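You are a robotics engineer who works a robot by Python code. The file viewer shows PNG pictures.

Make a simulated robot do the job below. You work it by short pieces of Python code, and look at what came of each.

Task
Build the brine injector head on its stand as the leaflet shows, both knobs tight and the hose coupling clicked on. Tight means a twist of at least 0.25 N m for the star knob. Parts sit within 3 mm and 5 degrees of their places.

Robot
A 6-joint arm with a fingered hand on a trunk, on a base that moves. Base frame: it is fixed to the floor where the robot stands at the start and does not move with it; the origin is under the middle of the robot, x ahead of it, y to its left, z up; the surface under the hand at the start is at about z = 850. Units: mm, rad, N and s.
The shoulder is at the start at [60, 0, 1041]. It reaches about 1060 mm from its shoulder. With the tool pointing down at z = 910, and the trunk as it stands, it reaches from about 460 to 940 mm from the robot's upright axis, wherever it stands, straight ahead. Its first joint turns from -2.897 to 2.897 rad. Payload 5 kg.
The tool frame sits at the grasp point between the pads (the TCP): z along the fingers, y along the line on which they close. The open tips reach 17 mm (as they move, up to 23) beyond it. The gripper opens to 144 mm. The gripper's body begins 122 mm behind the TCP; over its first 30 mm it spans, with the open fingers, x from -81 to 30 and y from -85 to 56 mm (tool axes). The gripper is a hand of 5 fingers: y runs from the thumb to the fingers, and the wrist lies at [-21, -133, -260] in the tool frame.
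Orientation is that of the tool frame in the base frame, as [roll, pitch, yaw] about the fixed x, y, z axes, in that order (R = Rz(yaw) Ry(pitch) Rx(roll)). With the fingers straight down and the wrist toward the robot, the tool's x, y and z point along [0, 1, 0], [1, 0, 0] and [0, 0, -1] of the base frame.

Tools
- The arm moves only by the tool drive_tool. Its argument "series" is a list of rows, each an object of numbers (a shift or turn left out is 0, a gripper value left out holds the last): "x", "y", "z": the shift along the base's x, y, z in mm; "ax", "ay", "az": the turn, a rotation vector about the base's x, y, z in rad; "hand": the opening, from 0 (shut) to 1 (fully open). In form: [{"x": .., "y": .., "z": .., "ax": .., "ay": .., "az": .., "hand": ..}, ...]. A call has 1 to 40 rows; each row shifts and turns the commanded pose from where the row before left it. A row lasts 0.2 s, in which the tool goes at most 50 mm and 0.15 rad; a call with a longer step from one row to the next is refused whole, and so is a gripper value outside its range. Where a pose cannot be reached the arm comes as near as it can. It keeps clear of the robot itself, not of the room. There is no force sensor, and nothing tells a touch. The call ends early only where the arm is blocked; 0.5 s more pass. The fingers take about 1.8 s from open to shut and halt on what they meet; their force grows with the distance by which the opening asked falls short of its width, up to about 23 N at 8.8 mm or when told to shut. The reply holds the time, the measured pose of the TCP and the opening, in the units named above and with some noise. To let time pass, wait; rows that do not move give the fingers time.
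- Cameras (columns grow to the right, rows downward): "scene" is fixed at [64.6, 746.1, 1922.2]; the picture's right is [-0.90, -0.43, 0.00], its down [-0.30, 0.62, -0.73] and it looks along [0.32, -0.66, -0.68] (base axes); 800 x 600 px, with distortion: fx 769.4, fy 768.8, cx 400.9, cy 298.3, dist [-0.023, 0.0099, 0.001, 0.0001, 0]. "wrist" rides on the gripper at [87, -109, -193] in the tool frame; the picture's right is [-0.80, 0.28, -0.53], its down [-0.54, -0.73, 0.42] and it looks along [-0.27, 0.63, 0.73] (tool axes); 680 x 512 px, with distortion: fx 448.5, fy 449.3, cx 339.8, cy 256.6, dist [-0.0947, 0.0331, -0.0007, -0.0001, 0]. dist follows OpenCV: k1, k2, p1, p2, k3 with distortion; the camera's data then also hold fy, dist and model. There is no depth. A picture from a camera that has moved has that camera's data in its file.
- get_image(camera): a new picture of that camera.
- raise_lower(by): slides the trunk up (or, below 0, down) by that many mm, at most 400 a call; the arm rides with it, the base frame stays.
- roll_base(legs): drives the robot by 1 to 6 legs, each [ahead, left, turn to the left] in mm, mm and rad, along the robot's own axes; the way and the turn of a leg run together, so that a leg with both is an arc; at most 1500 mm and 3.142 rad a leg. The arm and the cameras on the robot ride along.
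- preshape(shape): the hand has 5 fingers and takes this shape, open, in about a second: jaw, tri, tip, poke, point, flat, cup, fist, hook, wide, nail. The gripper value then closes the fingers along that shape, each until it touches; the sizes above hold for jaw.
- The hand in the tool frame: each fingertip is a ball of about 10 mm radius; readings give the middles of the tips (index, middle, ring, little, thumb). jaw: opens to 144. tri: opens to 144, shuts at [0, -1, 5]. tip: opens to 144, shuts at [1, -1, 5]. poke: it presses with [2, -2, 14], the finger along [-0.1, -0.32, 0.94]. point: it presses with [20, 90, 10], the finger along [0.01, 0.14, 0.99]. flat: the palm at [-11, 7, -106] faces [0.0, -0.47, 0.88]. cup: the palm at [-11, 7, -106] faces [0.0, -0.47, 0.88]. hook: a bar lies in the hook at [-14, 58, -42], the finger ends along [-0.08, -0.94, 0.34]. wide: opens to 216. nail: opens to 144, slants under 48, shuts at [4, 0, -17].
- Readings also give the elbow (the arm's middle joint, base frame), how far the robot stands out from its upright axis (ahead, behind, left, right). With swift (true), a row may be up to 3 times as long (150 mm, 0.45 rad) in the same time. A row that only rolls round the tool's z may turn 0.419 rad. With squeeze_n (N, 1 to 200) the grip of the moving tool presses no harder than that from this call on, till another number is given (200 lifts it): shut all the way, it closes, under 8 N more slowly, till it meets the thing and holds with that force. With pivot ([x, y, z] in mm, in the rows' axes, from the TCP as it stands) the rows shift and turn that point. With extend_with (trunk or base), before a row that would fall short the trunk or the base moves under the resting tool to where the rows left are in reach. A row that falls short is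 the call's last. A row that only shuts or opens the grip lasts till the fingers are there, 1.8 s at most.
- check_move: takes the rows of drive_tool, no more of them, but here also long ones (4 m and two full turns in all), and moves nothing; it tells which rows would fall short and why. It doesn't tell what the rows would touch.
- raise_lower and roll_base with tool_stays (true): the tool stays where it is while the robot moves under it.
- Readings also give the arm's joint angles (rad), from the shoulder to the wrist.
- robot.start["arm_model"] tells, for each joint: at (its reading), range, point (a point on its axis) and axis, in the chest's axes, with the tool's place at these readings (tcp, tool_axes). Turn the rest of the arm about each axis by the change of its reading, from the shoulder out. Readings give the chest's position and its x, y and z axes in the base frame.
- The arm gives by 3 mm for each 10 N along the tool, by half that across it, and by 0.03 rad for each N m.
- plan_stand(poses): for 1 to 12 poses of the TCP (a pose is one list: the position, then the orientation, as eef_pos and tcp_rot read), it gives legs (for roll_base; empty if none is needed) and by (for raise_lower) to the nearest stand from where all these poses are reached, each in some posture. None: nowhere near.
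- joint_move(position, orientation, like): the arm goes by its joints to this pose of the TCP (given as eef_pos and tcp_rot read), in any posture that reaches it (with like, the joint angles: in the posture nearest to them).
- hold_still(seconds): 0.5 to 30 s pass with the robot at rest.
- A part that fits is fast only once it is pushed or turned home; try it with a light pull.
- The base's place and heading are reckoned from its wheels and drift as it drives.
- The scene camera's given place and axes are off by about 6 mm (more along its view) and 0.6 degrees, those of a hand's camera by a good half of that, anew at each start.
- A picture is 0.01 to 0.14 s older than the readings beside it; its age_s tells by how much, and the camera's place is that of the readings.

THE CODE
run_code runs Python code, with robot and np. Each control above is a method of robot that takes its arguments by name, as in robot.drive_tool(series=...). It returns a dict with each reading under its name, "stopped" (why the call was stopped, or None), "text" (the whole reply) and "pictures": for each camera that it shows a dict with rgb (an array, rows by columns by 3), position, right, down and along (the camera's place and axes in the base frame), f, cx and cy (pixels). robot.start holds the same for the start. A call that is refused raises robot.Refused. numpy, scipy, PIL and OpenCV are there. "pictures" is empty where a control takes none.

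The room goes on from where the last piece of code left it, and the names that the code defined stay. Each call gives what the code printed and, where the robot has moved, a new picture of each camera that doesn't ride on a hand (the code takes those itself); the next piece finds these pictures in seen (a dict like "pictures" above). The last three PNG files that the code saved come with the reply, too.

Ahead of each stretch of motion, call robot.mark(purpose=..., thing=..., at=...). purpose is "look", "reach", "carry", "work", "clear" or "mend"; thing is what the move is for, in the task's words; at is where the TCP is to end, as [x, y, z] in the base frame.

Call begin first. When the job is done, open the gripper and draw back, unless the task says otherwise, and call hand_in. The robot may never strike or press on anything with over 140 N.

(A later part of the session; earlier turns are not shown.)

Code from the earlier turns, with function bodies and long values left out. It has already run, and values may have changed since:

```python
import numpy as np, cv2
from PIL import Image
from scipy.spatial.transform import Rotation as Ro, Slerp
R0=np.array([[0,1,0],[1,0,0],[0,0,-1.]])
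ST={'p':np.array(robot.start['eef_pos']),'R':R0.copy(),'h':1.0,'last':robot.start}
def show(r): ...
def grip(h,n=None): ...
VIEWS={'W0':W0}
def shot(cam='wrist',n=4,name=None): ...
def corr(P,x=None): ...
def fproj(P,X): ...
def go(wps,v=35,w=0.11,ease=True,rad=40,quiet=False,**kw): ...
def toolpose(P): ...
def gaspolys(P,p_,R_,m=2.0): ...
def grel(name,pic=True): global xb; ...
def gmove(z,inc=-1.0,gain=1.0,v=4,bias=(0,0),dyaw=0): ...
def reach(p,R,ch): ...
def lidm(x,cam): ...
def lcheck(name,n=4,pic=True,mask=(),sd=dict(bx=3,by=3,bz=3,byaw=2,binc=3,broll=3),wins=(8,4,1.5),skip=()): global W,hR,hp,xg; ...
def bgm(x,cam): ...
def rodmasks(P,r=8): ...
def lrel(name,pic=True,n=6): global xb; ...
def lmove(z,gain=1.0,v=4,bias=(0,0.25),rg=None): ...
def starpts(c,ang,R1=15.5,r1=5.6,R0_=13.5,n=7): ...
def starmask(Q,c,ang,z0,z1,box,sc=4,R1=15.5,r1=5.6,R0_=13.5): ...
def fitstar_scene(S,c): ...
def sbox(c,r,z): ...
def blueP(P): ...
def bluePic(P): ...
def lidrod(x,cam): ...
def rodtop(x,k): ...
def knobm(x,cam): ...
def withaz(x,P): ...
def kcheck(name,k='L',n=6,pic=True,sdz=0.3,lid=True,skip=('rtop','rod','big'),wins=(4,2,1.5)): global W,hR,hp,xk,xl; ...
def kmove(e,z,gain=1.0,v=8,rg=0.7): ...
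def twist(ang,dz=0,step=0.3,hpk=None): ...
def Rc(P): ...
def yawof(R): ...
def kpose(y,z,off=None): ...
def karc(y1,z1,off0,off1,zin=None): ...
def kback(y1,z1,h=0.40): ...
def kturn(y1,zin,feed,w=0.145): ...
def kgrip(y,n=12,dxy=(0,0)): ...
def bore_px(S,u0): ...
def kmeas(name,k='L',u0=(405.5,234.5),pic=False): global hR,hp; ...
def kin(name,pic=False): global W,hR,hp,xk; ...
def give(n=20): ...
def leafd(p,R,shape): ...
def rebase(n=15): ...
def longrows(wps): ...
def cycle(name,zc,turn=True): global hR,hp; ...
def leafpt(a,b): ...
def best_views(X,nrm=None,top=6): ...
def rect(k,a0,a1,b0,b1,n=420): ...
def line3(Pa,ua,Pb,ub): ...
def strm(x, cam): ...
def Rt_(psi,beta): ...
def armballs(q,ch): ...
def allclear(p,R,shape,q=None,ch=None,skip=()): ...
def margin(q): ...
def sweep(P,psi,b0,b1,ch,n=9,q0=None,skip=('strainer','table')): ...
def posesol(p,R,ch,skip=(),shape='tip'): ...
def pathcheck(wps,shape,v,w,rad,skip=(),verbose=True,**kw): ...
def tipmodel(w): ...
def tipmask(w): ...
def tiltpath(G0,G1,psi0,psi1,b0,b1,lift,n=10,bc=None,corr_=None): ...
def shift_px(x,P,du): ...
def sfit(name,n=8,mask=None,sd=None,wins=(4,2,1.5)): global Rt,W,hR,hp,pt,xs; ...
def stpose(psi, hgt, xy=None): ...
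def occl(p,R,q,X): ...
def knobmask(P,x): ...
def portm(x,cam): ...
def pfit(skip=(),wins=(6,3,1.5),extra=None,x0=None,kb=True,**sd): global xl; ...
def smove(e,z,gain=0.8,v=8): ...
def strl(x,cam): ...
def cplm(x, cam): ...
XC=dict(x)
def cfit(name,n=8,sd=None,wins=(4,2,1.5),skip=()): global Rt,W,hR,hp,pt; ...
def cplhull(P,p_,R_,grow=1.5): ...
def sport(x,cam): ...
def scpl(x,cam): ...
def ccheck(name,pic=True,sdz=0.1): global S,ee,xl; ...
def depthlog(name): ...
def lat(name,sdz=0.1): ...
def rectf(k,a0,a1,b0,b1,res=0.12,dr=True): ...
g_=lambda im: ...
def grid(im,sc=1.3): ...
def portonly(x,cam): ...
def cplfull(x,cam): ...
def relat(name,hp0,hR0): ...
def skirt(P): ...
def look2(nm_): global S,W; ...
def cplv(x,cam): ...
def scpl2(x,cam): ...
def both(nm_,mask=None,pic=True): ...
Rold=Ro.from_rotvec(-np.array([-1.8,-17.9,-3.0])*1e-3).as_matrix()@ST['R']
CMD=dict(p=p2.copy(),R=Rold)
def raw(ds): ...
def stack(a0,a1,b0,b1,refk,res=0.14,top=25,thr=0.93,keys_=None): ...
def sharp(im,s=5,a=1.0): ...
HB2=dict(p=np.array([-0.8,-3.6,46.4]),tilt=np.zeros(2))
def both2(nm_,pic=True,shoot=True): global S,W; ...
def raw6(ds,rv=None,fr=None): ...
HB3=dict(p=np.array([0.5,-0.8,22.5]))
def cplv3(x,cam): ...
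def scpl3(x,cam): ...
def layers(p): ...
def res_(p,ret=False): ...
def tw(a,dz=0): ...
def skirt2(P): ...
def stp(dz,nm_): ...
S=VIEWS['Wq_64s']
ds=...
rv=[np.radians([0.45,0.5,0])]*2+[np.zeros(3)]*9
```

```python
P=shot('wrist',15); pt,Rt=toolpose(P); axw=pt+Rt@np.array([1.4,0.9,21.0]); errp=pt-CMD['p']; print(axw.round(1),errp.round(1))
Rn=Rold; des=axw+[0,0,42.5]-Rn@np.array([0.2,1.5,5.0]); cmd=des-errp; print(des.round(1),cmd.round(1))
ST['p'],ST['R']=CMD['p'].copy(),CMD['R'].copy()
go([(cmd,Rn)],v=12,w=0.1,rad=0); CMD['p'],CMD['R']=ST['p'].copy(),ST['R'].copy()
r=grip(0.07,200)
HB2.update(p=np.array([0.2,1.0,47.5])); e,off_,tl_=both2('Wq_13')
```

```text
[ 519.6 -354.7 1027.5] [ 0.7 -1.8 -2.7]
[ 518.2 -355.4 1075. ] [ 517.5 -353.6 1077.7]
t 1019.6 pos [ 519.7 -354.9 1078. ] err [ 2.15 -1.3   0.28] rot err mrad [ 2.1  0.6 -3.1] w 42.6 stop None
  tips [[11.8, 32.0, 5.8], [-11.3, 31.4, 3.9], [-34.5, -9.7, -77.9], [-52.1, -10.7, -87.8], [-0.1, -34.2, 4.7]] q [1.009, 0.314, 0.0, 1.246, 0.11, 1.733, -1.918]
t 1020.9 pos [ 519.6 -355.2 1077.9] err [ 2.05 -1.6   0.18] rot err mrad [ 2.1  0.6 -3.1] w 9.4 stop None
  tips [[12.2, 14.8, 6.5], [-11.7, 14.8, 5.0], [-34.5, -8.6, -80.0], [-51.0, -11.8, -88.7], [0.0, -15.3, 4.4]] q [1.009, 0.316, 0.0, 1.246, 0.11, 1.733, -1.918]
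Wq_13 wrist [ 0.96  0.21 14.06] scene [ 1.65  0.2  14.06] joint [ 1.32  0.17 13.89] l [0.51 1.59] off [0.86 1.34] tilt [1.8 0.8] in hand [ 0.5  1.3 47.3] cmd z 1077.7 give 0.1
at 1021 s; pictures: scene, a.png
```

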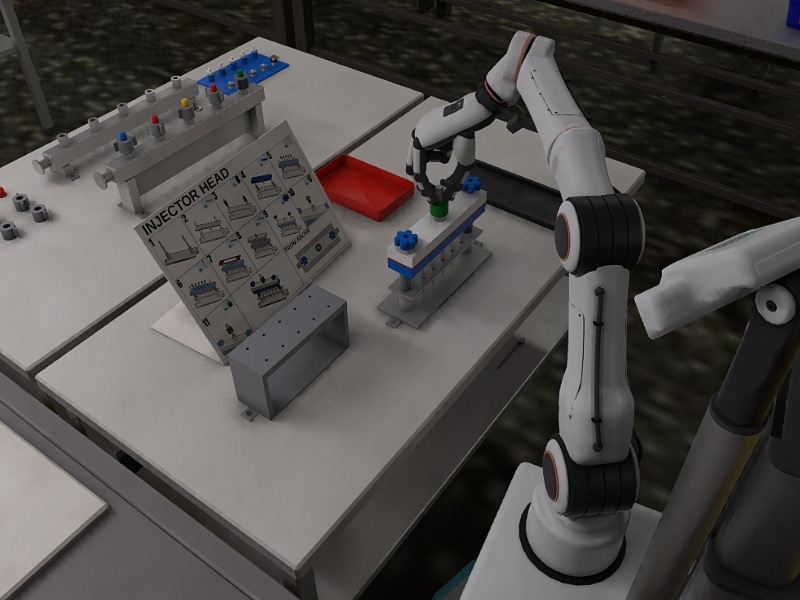

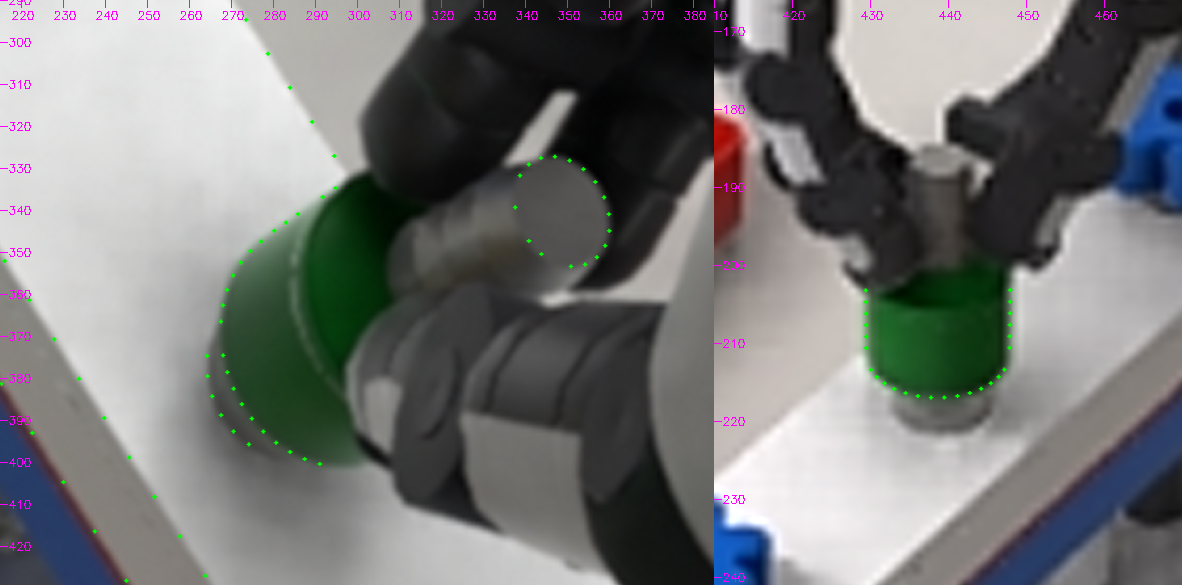

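```python
robot.mark(purpose='work',thing='hose coupling',at=[515.6,-354.1,1045.0])
r=raw([np.array(d,float) for d in ([-1.2,-0.3,-0.5],[-0.7,-0.2,-1.0],[0,0,-2.5],[0,0,-3])])
HB2.update(p=np.array([0.2,1.5,44.5])); e,off_,tl_=both2('Wq_14')
```

```text
t 1022.2 pos [ 518.3 -354.9 1073.2] err [ 2.65 -0.8   2.48] rot err mrad [-0.8 -9.  -2. ] w 9.0 stop None
  tips [[11.8, 14.2, 6.2], [-11.9, 14.6, 4.3], [-34.5, -8.6, -80.0], [-51.6, -11.5, -89.0], [-0.1, -16.3, 4.7]] q [1.012, 0.307, 0.0, 1.265, 0.122, 1.719, -1.925]
Wq_14 wrist [-1.46  0.46 14.95] scene [-0.61  2.24 14.95] joint [-0.32  0.28 13.46] l [-0.03  0.29] off [-0.52  1.24] tilt [0.7 0.1] in hand [ 1.3  0.  44.5] cmd z 1070.7 give 6.4
at 1022 s; pictures: scene, a.png
```

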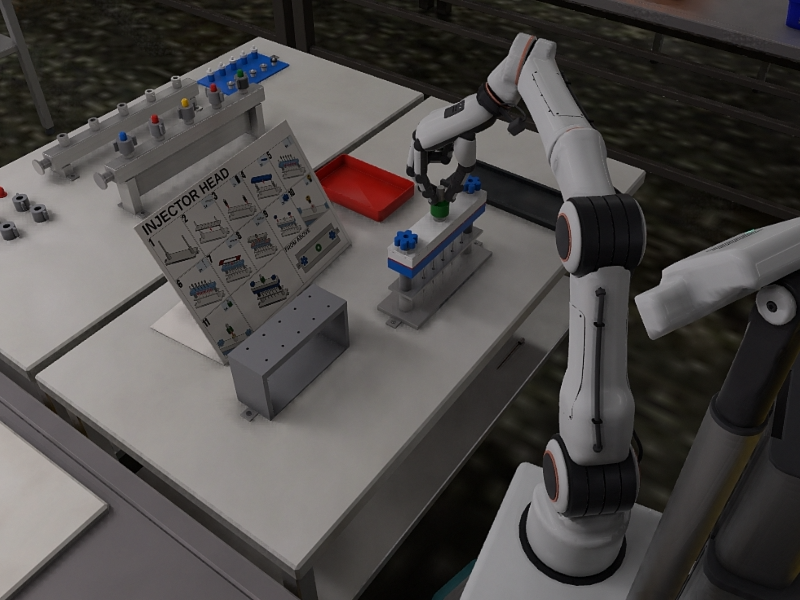

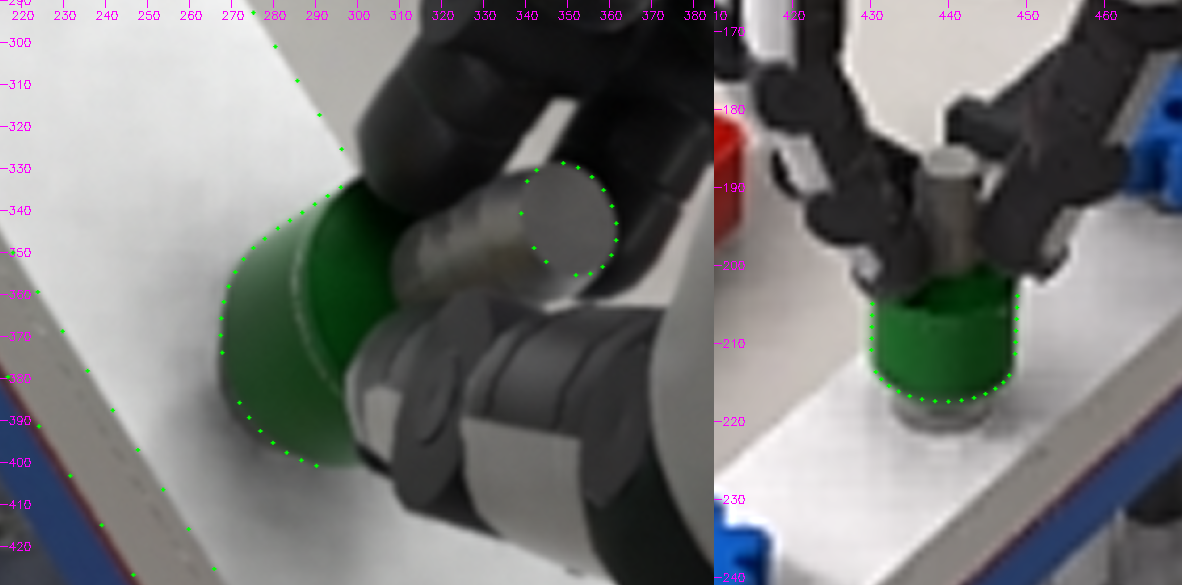

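```python
r=raw([np.array(d,float) for d in ([0.5,-0.6,-1.5],[0.2,-0.3,-3],[0,0,-3.5],[0,0,-3.5],[0,0,-3.5],[0,0,0],[0,0,0])])
HB2.update(p=np.array([0.5,0.5,45.0])); e,off_,tl_=both2('Wq_15'); print(skirt(S))
```

```text
t 1023.8 pos [ 519.7 -354.2 1073.8] err [ 3.35  0.8  18.08] rot err mrad [  0.7 -27.6  -3.9] w 9.0 stop None
  tips [[11.7, 11.9, 5.4], [-12.9, 12.2, 3.4], [-34.5, -8.6, -80.0], [-51.2, -11.1, -88.7], [-0.9, -18.0, 3.8]] q [1.016, 0.3, 0.0, 1.285, 0.15, 1.696, -1.93]
Wq_15 wrist [-0.99  0.17 12.97] scene [-0.45 -0.17 12.97] joint [-0.83  0.16 13.06] l [-0.15 -0.48] off [-1.43  1.42] tilt [1.5 0.5] in hand [ 0.6 -2.  44.8] cmd z 1055.7 give 18.0
(217.66, 438.94)
at 1024 s; pictures: scene, a.png
```

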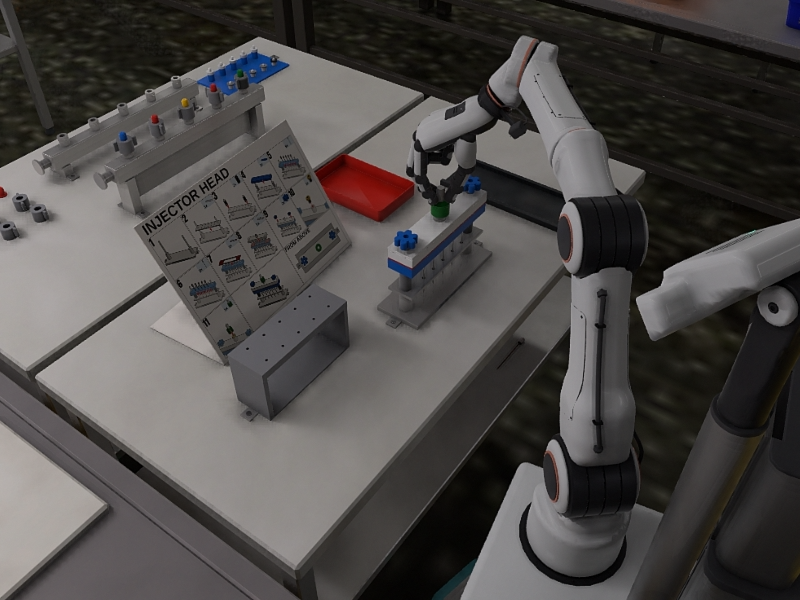

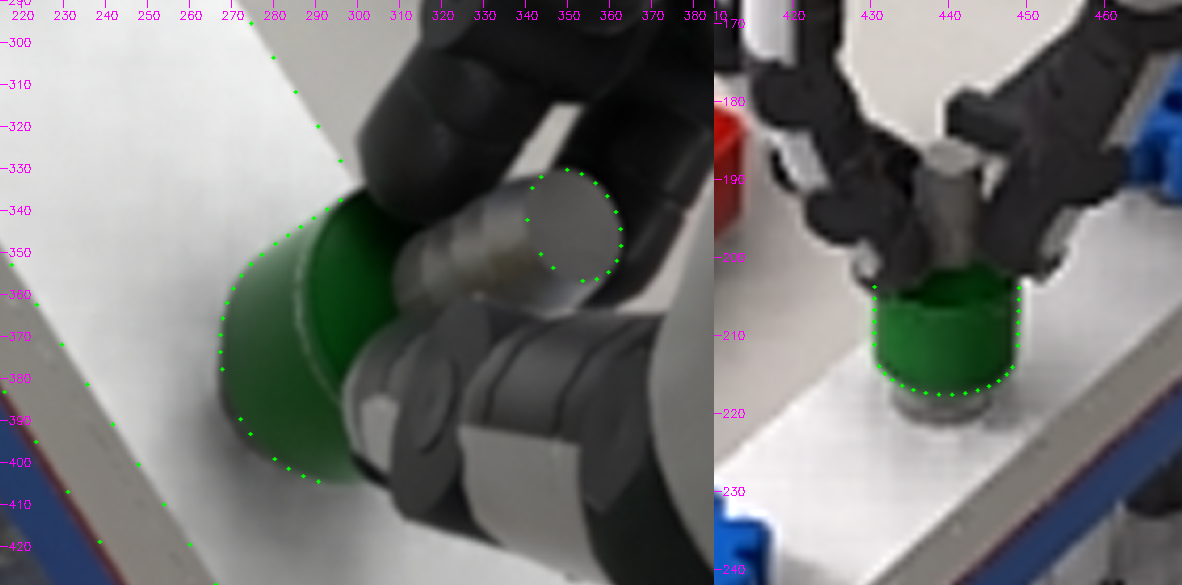

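```python
r=raw([np.array([1.1,-0.6,0])]*3)
HB2.update(p=np.array([0.4,-1.0,44.8])); e,off_,tl_=both2('Wq_16'); print(skirt(S))
```

```text
t 1024.8 pos [ 520.6 -355.  1073.2] err [ 0.95  1.8  17.48] rot err mrad [  2.7 -21.6  -3. ] w 9.0 stop None
  tips [[11.5, 11.0, 4.9], [-12.9, 12.2, 3.4], [-34.5, -8.6, -80.0], [-51.2, -11.1, -88.7], [-1.0, -18.4, 4.3]] q [1.014, 0.311, 0.0, 1.271, 0.143, 1.705, -1.927]
Wq_16 wrist [-0.84 -0.2  12.96] scene [-0.33 -0.67 12.96] joint [-0.75 -0.2  13.16] l [-0.46 -0.56] off [-1.38  1.08] tilt [2.4 0.1] in hand [ 0.7 -2.9 44.6] cmd z 1055.7 give 18.8
(217.52, 439.08)
at 1025 s; pictures: scene, a.png
```

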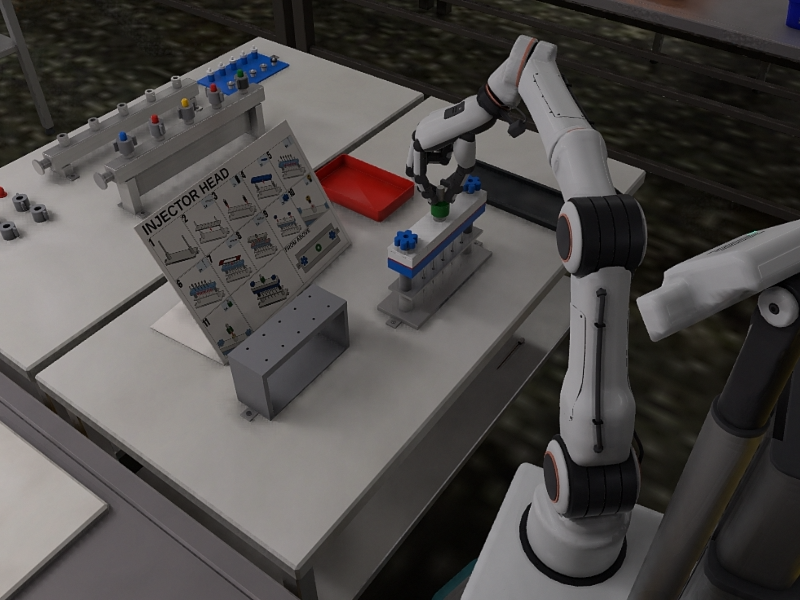

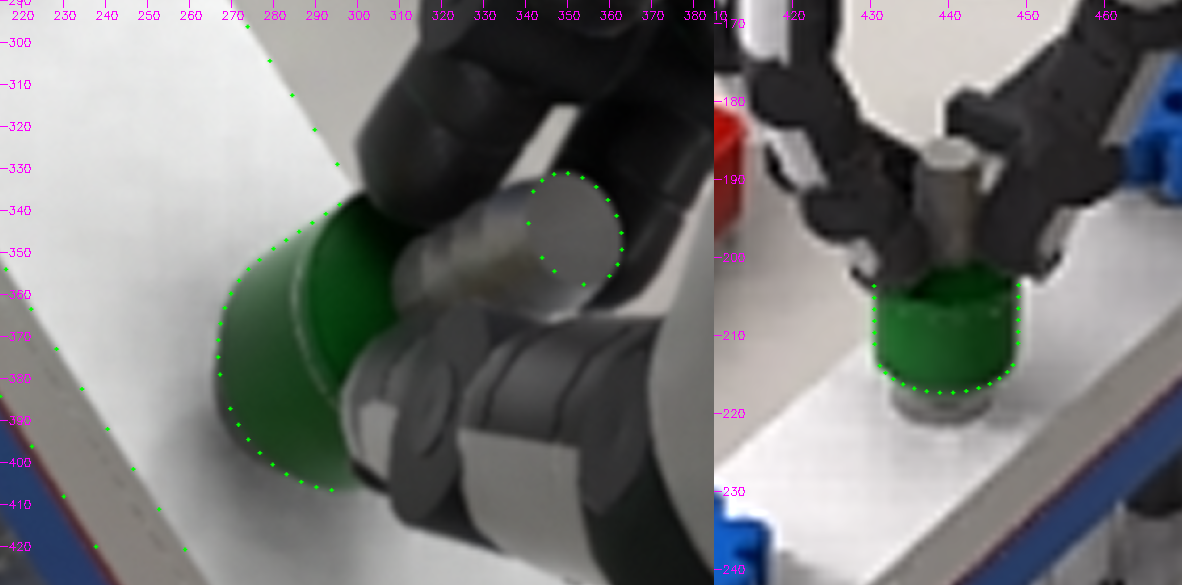

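```python
r=grip(0.0,200)
r=raw([np.array(d,float) for d in ([-0.4,0.2,-3],[-0.3,0.2,-3],[0,0,-2.5],[0,0,-1.5],[0,0,0],[0,0,0])])
HB2.update(p=np.array([0.2,-2.5,44.8])); e,off_,tl_=both2('Wq_17'); print(skirt(S))
```

```text
t 1025.7 pos [ 520.7 -354.7 1073.5] err [ 1.05  2.1  17.78] rot err mrad [  2.2 -26.   -3. ] w 7.9 stop None
  tips [[11.5, 11.0, 4.9], [-12.9, 12.2, 3.4], [-34.2, -8.7, -86.7], [-51.8, -9.9, -95.4], [-1.5, -17.2, 4.5]] q [1.014, 0.309, 0.0, 1.274, 0.147, 1.703, -1.929]
t 1027.1 pos [ 521.2 -354.4 1073. ] err [ 2.25  2.   27.28] rot err mrad [  0.5 -33.   -1.9] w 8.3 stop None
  tips [[11.5, 11.0, 4.9], [-13.4, 11.6, 2.4], [-35.4, -6.5, -92.7], [-53.3, -6.4, -99.4], [-1.5, -17.2, 4.5]] q [1.016, 0.305, 0.0, 1.283, 0.159, 1.693, -1.934]
Wq_17 wrist [-0.66 -0.42 12.98] scene [-0.15 -1.21 12.98] joint [-0.69 -0.4  13.39] l [-0.61 -0.6 ] off [-1.35  0.91] tilt [3.4 0.9] in hand [ 0.  -3.8 44.4] cmd z 1045.7 give 28.6
(217.41, 439.16)
at 1027 s; pictures: scene, a.png
```

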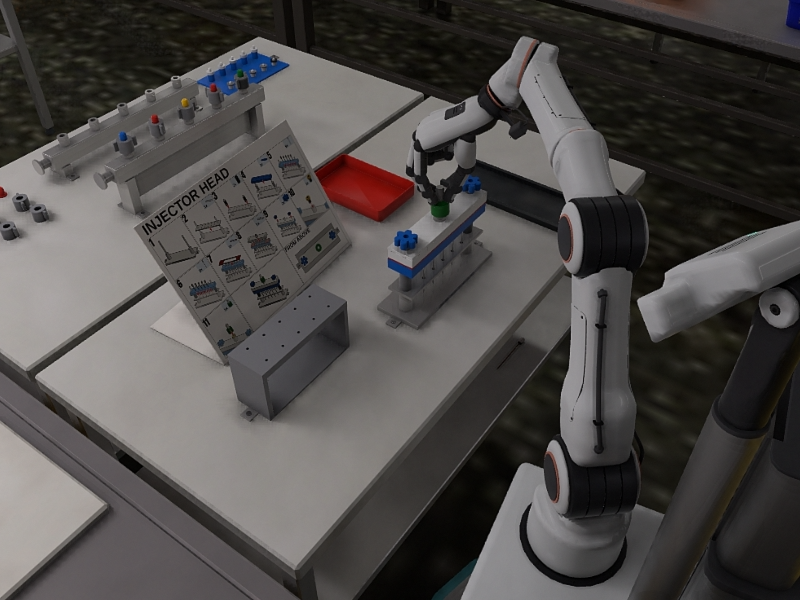

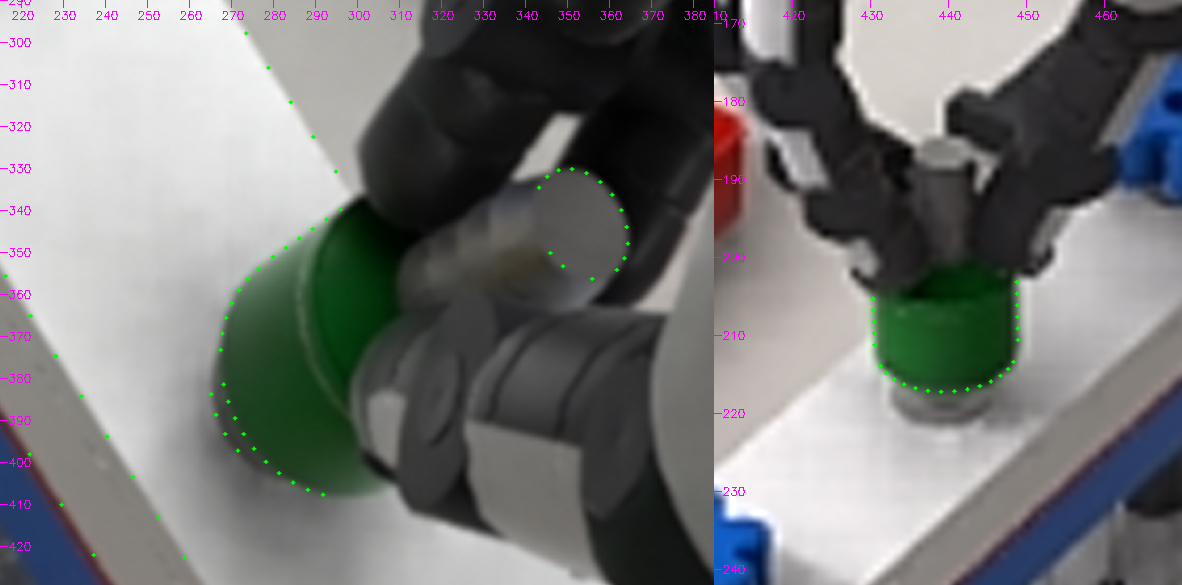

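```python
tg_=np.array([518.0,-354.6,1080.0]); d=tg_-CMD['p']
robot.mark(purpose='work',thing='hose coupling',at=[float(v) for v in tg_])
r=raw([d*f for f in (0.15,0.3,0.3,0.15,0.06,0.04)])
HB2.update(p=np.array([0.2,-2.5,45.5])); e,off_,tl_=both2('Wq_18'); print(skirt(S))
```

```text
t 1028.5 pos [ 519.9 -355.4 1076.8] err [ 1.9 -0.8 -3.2] rot err mrad [ 3.5 -3.2 -3.1] w 7.3 stop None
  tips [[11.5, 11.0, 4.9], [-12.8, 12.3, 3.8], [-35.4, -6.5, -92.7], [-53.3, -6.4, -99.4], [-0.6, -13.4, 4.1]] q [1.011, 0.316, 0.0, 1.243, 0.113, 1.733, -1.918]
Wq_18 wrist [-0.32 -0.46 17.07] scene [ 0.47 -1.73 17.07] joint [-0.4  -0.41 17.77] l [-0.54 -0.23] off [-0.91  0.84] tilt [ 2.5 -0.5] in hand [ 1.4 -1.4 45.4] cmd z 1080.0 give -0.7
(215.25, 439.33)
at 1029 s; pictures: scene, a.png
```

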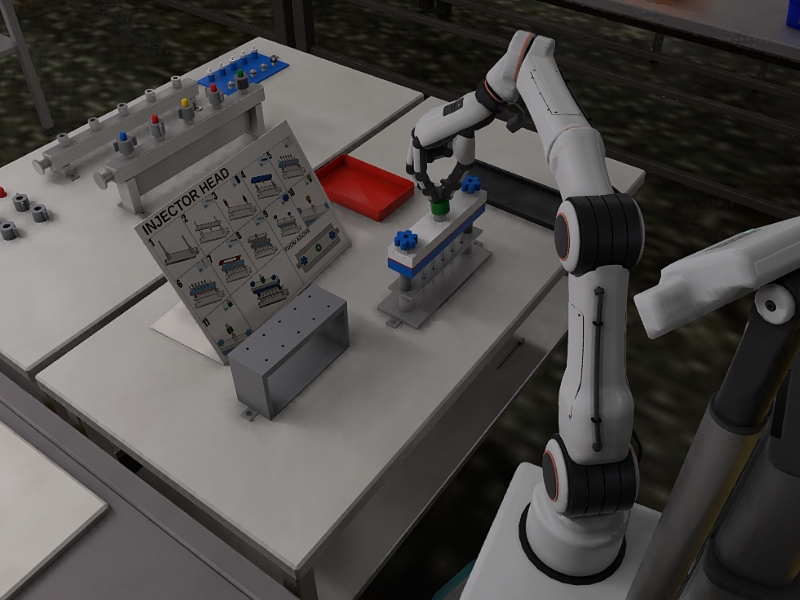

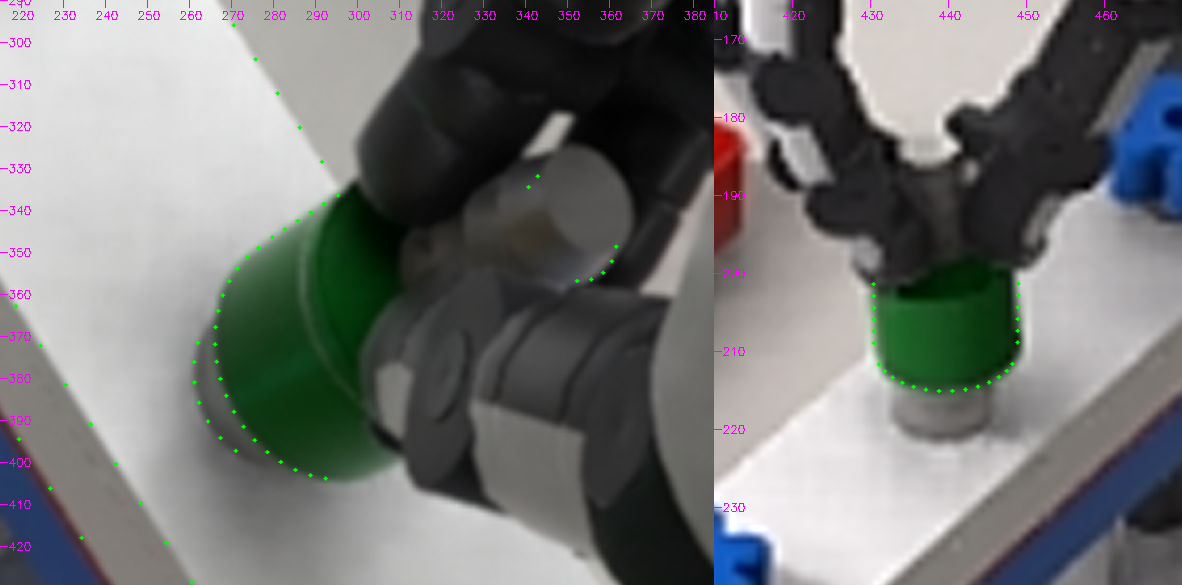

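```python
robot.mark(purpose='mend',thing='hose coupling',at=[517.6,-354.4,1080.5])
r=raw([np.array([-1.0,0,-2.2]),np.array([-0.5,0,-2.2])])
r=grip(0.31)
r=raw([(np.array([517.6,-354.4,1054.6])-CMD['p'])*f for f in (0.2,0.4,0.3,0.1)])
HB3['p']=np.array([0.8,0.0,22.4]); e,off_,tl_=both3('Wq_19')
```

```text
t 1029.2 pos [ 520.4 -355.2 1073.9] err [ 3.9 -0.6 -1.7] rot err mrad [ 1.5 -9.3 -1.1] w 7.3 stop None
  tips [[11.5, 11.0, 4.9], [-12.8, 12.3, 3.8], [-35.4, -6.5, -92.7], [-53.3, -6.4, -99.4], [-0.6, -13.4, 4.1]] q [1.012, 0.312, 0.0, 1.257, 0.122, 1.723, -1.923]
t 1030.9 pos [ 519.2 -355.2 1073.3] err [ 2.7 -0.6 -2.3] rot err mrad [ 1.5 -0.7 -4.1] w 46.5 stop None
  tips [[12.1, 33.5, 5.0], [-12.5, 33.2, 4.6], [-34.4, -9.8, -79.0], [-51.1, -10.8, -88.1], [-0.1, -32.9, 4.1]] q [1.012, 0.314, 0.0, 1.257, 0.113, 1.726, -1.922]
t 1032.1 pos [ 518.1 -356.5 1052.2] err [ 0.5 -2.1 -2.4] rot err mrad [ 1.5 -0.7 -4.1] w 46.5 stop None
  tips [[12.1, 33.5, 5.0], [-12.5, 33.2, 4.6], [-35.5, -10.7, -78.8], [-51.5, -11.9, -88.1], [-0.1, -32.9, 4.1]] q [1.011, 0.309, 0.0, 1.314, 0.143, 1.67, -1.927]
Wq_19 wrist [-0.8  -0.62 14.32] scene [-0.06  0.05 14.32] joint [-0.11 -0.75 13.62] l [-0.85 -0.03] off [-0.46 -0.33] tilt [0.3 0.1] in hand [ 0.2  0.2 22.7] cmd z 1054.6 give -0.8
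at 1032 s; pictures: scene, a.png
```

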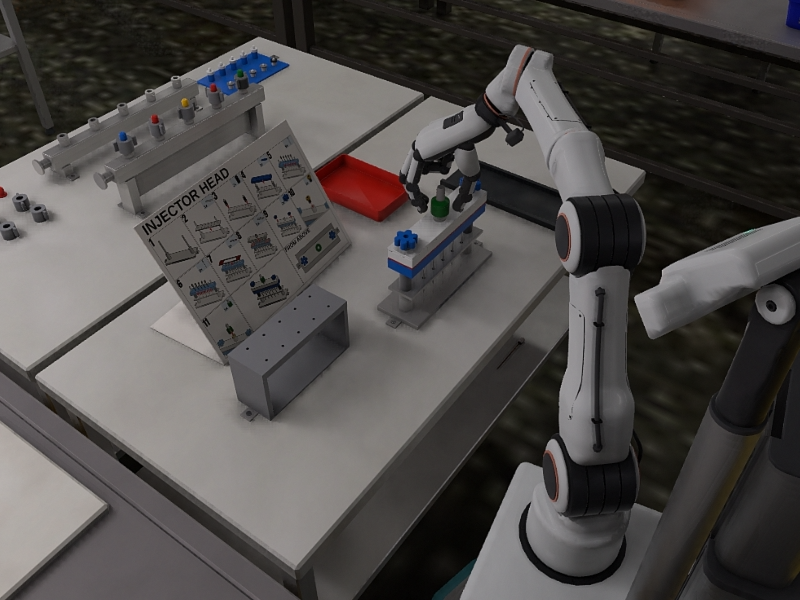

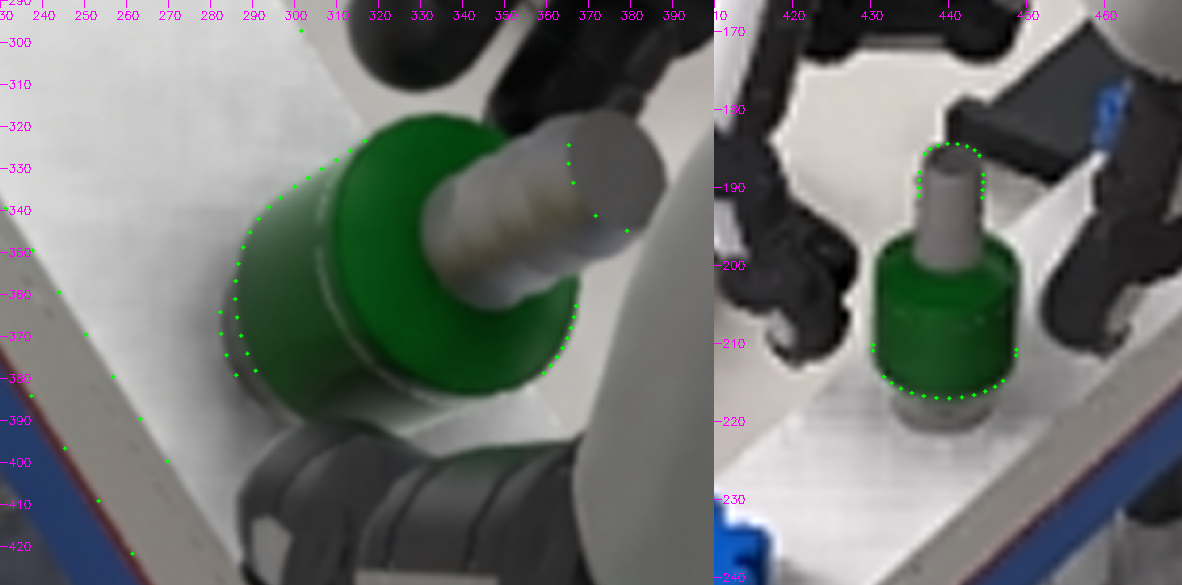

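```python
r=grip(0.0,200)
r=raw([np.array(d,float) for d in ([0,0,3],[0,0,9],[0,0,16],[0,0,16],[0,0,8],[0,0,0],[0,0,-7],[0,0,-12],[0,0,-6])])
e,off_,tl_=both3('Wq_20')
```

```text
t 1033.4 pos [ 518.1 -356.5 1052.4] err [ 0.5 -2.1 -2.2] rot err mrad [ 1.5 -0.7 -4.1] w 29.8 stop None
  tips [[12.2, 21.1, 6.6], [-11.9, 24.6, 4.7], [-35.5, -10.7, -78.8], [-51.5, -11.9, -88.1], [0.7, -28.1, 4.4]] q [1.011, 0.309, 0.0, 1.314, 0.143, 1.67, -1.927]
t 1035.7 pos [ 518.2 -356.2 1079.2] err [ 0.6 -1.8 -2.4] rot err mrad [ 3.4 -0.  -4.1] w 26.3 stop None
  tips [[11.7, 21.3, 5.5], [-13.0, 22.4, 5.8], [-34.5, -7.2, -93.1], [-52.1, -7.3, -100.1], [1.0, -25.6, 3.7]] q [1.011, 0.318, 0.0, 1.237, 0.105, 1.744, -1.918]
Wq_20 wrist [-0.74 -0.76 40.99] scene [-0.21  0.03 40.99] joint [-0.13 -0.87 40.3 ] l [-0.96 -0.19] off [-0.6 -0.4] tilt [ 1.  -1.5] in hand [ 0.6  0.2 22.4] cmd z 1081.6 give -2.1
at 1036 s; pictures: scene, a.png
```

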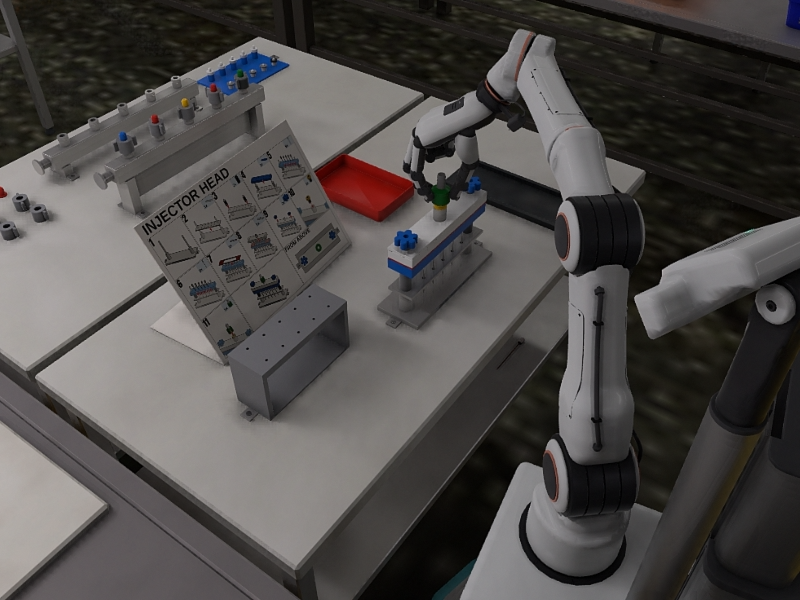

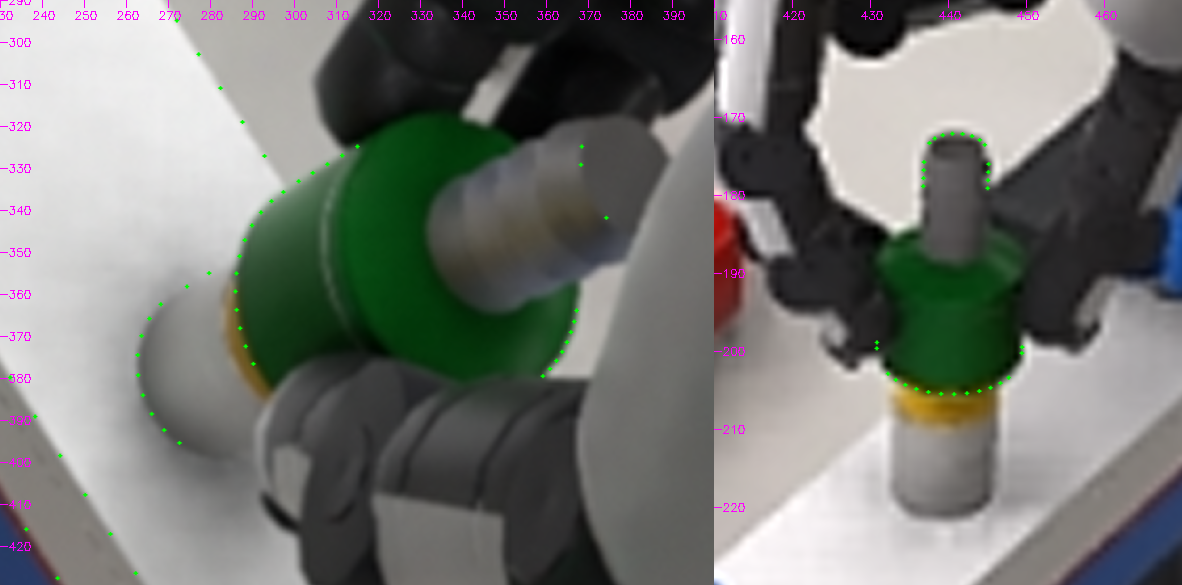

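```python
robot.mark(purpose='work',thing='hose coupling',at=[517.9,-353.9,1042.6])
r=raw([np.array(d,float) for d in ([0.3,0.5,-3],[0,0,-7],[0,0,-12],[0,0,-17],[0,0,0],[0,0,0],[0,0,0])])
HB3['p']=np.array([0.4,0.2,21.8]); e,off_,tl_=both3('Wq_21',pic=False)
r=raw([np.array([0,0,d]) for d in (4,4,2)])
r=grip(0.27)
e,off_,tl_=both3('Wq_22')
```

```text
t 1037.2 pos [ 519.2 -355.9 1050.1] err [ 1.3 -2.   7.5] rot err mrad [-4.  -5.9 -3.1] w 27.0 stop None
  tips [[11.1, 19.5, 5.2], [-12.1, 21.9, 5.1], [-36.1, -5.6, -92.4], [-53.0, -7.3, -100.0], [0.8, -23.9, 3.9]] q [1.009, 0.304, 0.0, 1.328, 0.155, 1.651, -1.927]
Wq_21 wrist [ 0.61  0.04 14.04] scene [ 1.01  0.48 14.04] joint [ 1.02 -0.04 13.6 ] l [0.23 1.11] off [0.44 0.51] tilt [0.2 0.1] in hand [-0.1  0.3 21.3] cmd z 1042.6 give 9.7
t 1038.3 pos [ 519.4 -354.2 1051.7] err [ 1.5 -0.3 -0.9] rot err mrad [ 2.8 -1.3 -1.1] w 26.8 stop None
  tips [[11.9, 21.1, 5.5], [-11.5, 21.9, 4.6], [-36.1, -5.6, -92.4], [-53.0, -7.3, -100.0], [0.8, -23.9, 3.9]] q [1.011, 0.307, 0.0, 1.318, 0.145, 1.667, -1.929]
t 1039.8 pos [ 519.4 -354.3 1051.4] err [ 1.5 -0.4 -1.2] rot err mrad [ 2.5 -0.4 -1.1] w 40.1 stop None
  tips [[12.2, 28.4, 4.6], [-11.7, 30.7, 4.5], [-35.7, -10.2, -78.7], [-51.9, -9.7, -89.9], [0.1, -31.0, 3.9]] q [1.011, 0.307, 0.0, 1.318, 0.145, 1.667, -1.927]
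Wq_22 wrist [-0.51 -0.83 14.43] scene [ 0.01 -0.07 14.43] joint [ 0.09 -0.94 13.74] l [-0.95 -0.02] off [-0.39 -0.46] tilt [0.4 0.1] in hand [-0.5  0.4 21.9] cmd z 1052.6 give 1.8
at 1040 s; pictures: scene, a.png
```

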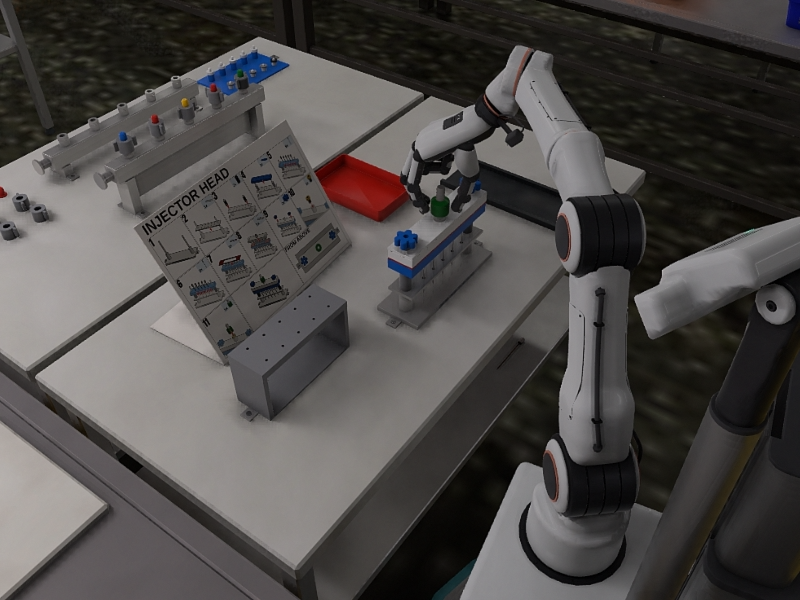

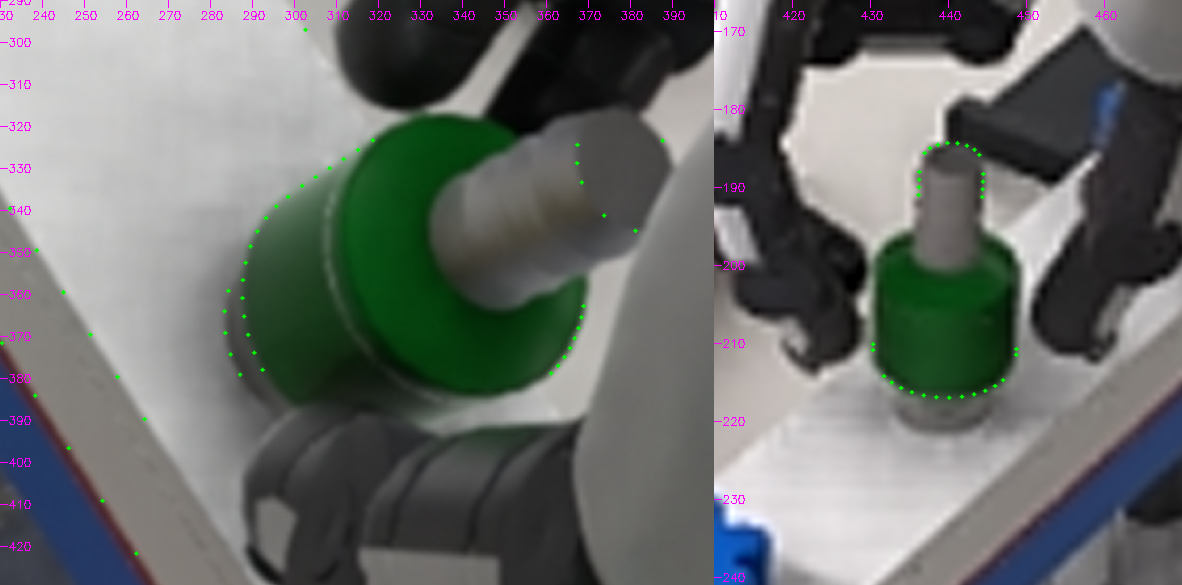

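```python
robot.mark(purpose='work',thing='hose coupling',at=[517.9,-353.9,1057.6])
r=robot.drive_tool(series=[dict(hand=0.0)],squeeze_n=1.5); ST['h']=0.0; show(r)
e,off_,tl_=both3('Wq_23',pic=False)
r=raw([np.array([0,0,d]) for d in (1.2,1.3,1.3,1.2)])
e,off_,tl_=both3('Wq_24')
```

```text
t 1040.9 pos [ 519.3 -354.3 1051.5] err [ 1.4 -0.4 -1.1] rot err mrad [ 2.5 -0.4 -1.1] w 27.6 stop None
  tips [[12.2, 20.9, 5.2], [-12.3, 25.1, 5.9], [-34.8, -10.5, -78.6], [-51.0, -11.5, -88.1], [0.0, -27.8, 5.4]] q [1.011, 0.307, 0.0, 1.318, 0.145, 1.667, -1.927]
Wq_23 wrist [-0.27 -0.91 15.04] scene [-0.15 -0.12 15.04] joint [ 0.11 -0.98 14.45] l [-0.95 -0.18] off [-0.6  -0.38] tilt [-0.9 -0.4] in hand [-0.6  0.6 21.5] cmd z 1052.6 give 1.9
t 1042.1 pos [ 519.6 -354.6 1056.4] err [ 1.7 -0.7 -1.2] rot err mrad [ 2.5 -0.4 -1.1] w 28.3 stop None
  tips [[13.8, 21.6, 5.3], [-12.0, 23.3, 5.1], [-35.2, -10.3, -81.9], [-51.9, -11.3, -90.7], [0.1, -25.5, 4.5]] q [1.009, 0.309, 0.0, 1.307, 0.14, 1.676, -1.925]
Wq_24 wrist [ 0.94 -0.9  18.25] scene [ 1.64 -0.8  18.25] joint [ 1.38 -0.98 17.96] l [-0.55  1.21] off [ 0.96 -0.5 ] tilt [-1.1  0.7] in hand [-1.   0.6 21.5] cmd z 1057.6 give -0.4
at 1042 s; pictures: scene, a.png
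```

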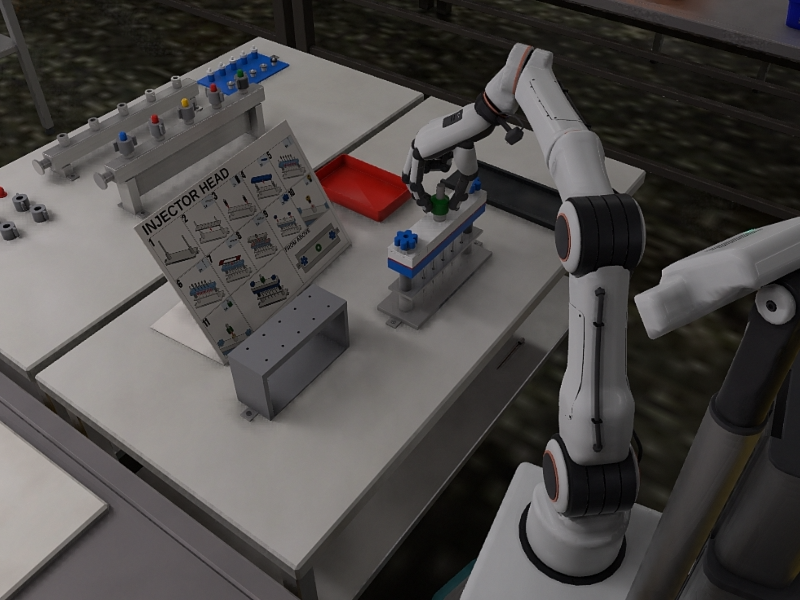

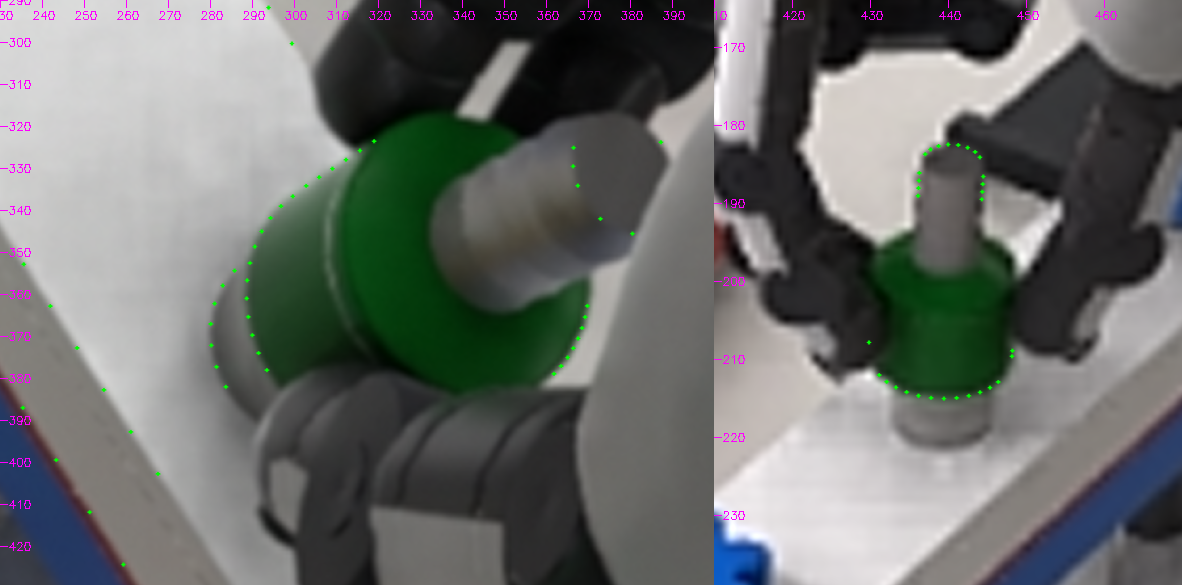

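```python
for k_ in ('Wp_3','Wp_4','Wp_5','Wq_22'):
    p_t,R_t=toolpose(VIEWS[k_]); print(k_,'yaw %.1f'%np.degrees(Ro.from_matrix(R_t@R0.T).as_rotvec()[2]))
def topview(k_,c,ax=np.array([0,0,1.]),rad=10,n=400):
    P=VIEWS[k_]; U,V=np.meshgrid(np.linspace(-rad,rad,n),np.linspace(-rad,rad,n)); X=c+np.c_[-V.ravel(),-U.ravel(),0*U.ravel()]
    u=fproj(corr(P),X).reshape(n,n,2).astype(np.float32); im=cv2.remap(P['fl'].astype(np.float32),u[...,0],u[...,1],cv2.INTER_CUBIC); return np.clip(im*200/np.percentile(im,92),0,255).astype(np.uint8)
ims=[]
for k_,h_ in (('Wp_2',None),('Wp_3',None),('Wp_5',[0.6,-1.3,22.7]),('Wp_61',[0.6,-2.4,22.4]),('Wq_7',[1.7,0.7,21.6]),('Wq_22',[-0.5,0.4,21.9])):
    p_t,R_t=toolpose(VIEWS[k_]); c=(np.array([XC['bx'],XC['by'],XC['bz']]) if h_ is None else p_t+R_t@np.array(h_))+[0,0,59]
    ims.append(topview(k_,c))
Image.fromarray(np.vstack([np.hstack(ims[:3]),np.hstack(ims[3:])])).save('a.png')
```

```text
Wp_3 yaw -45.1
Wp_4 yaw -45.1
Wp_5 yaw 19.5
Wq_22 yaw 19.9
at 1042 s; pictures: a.png
```

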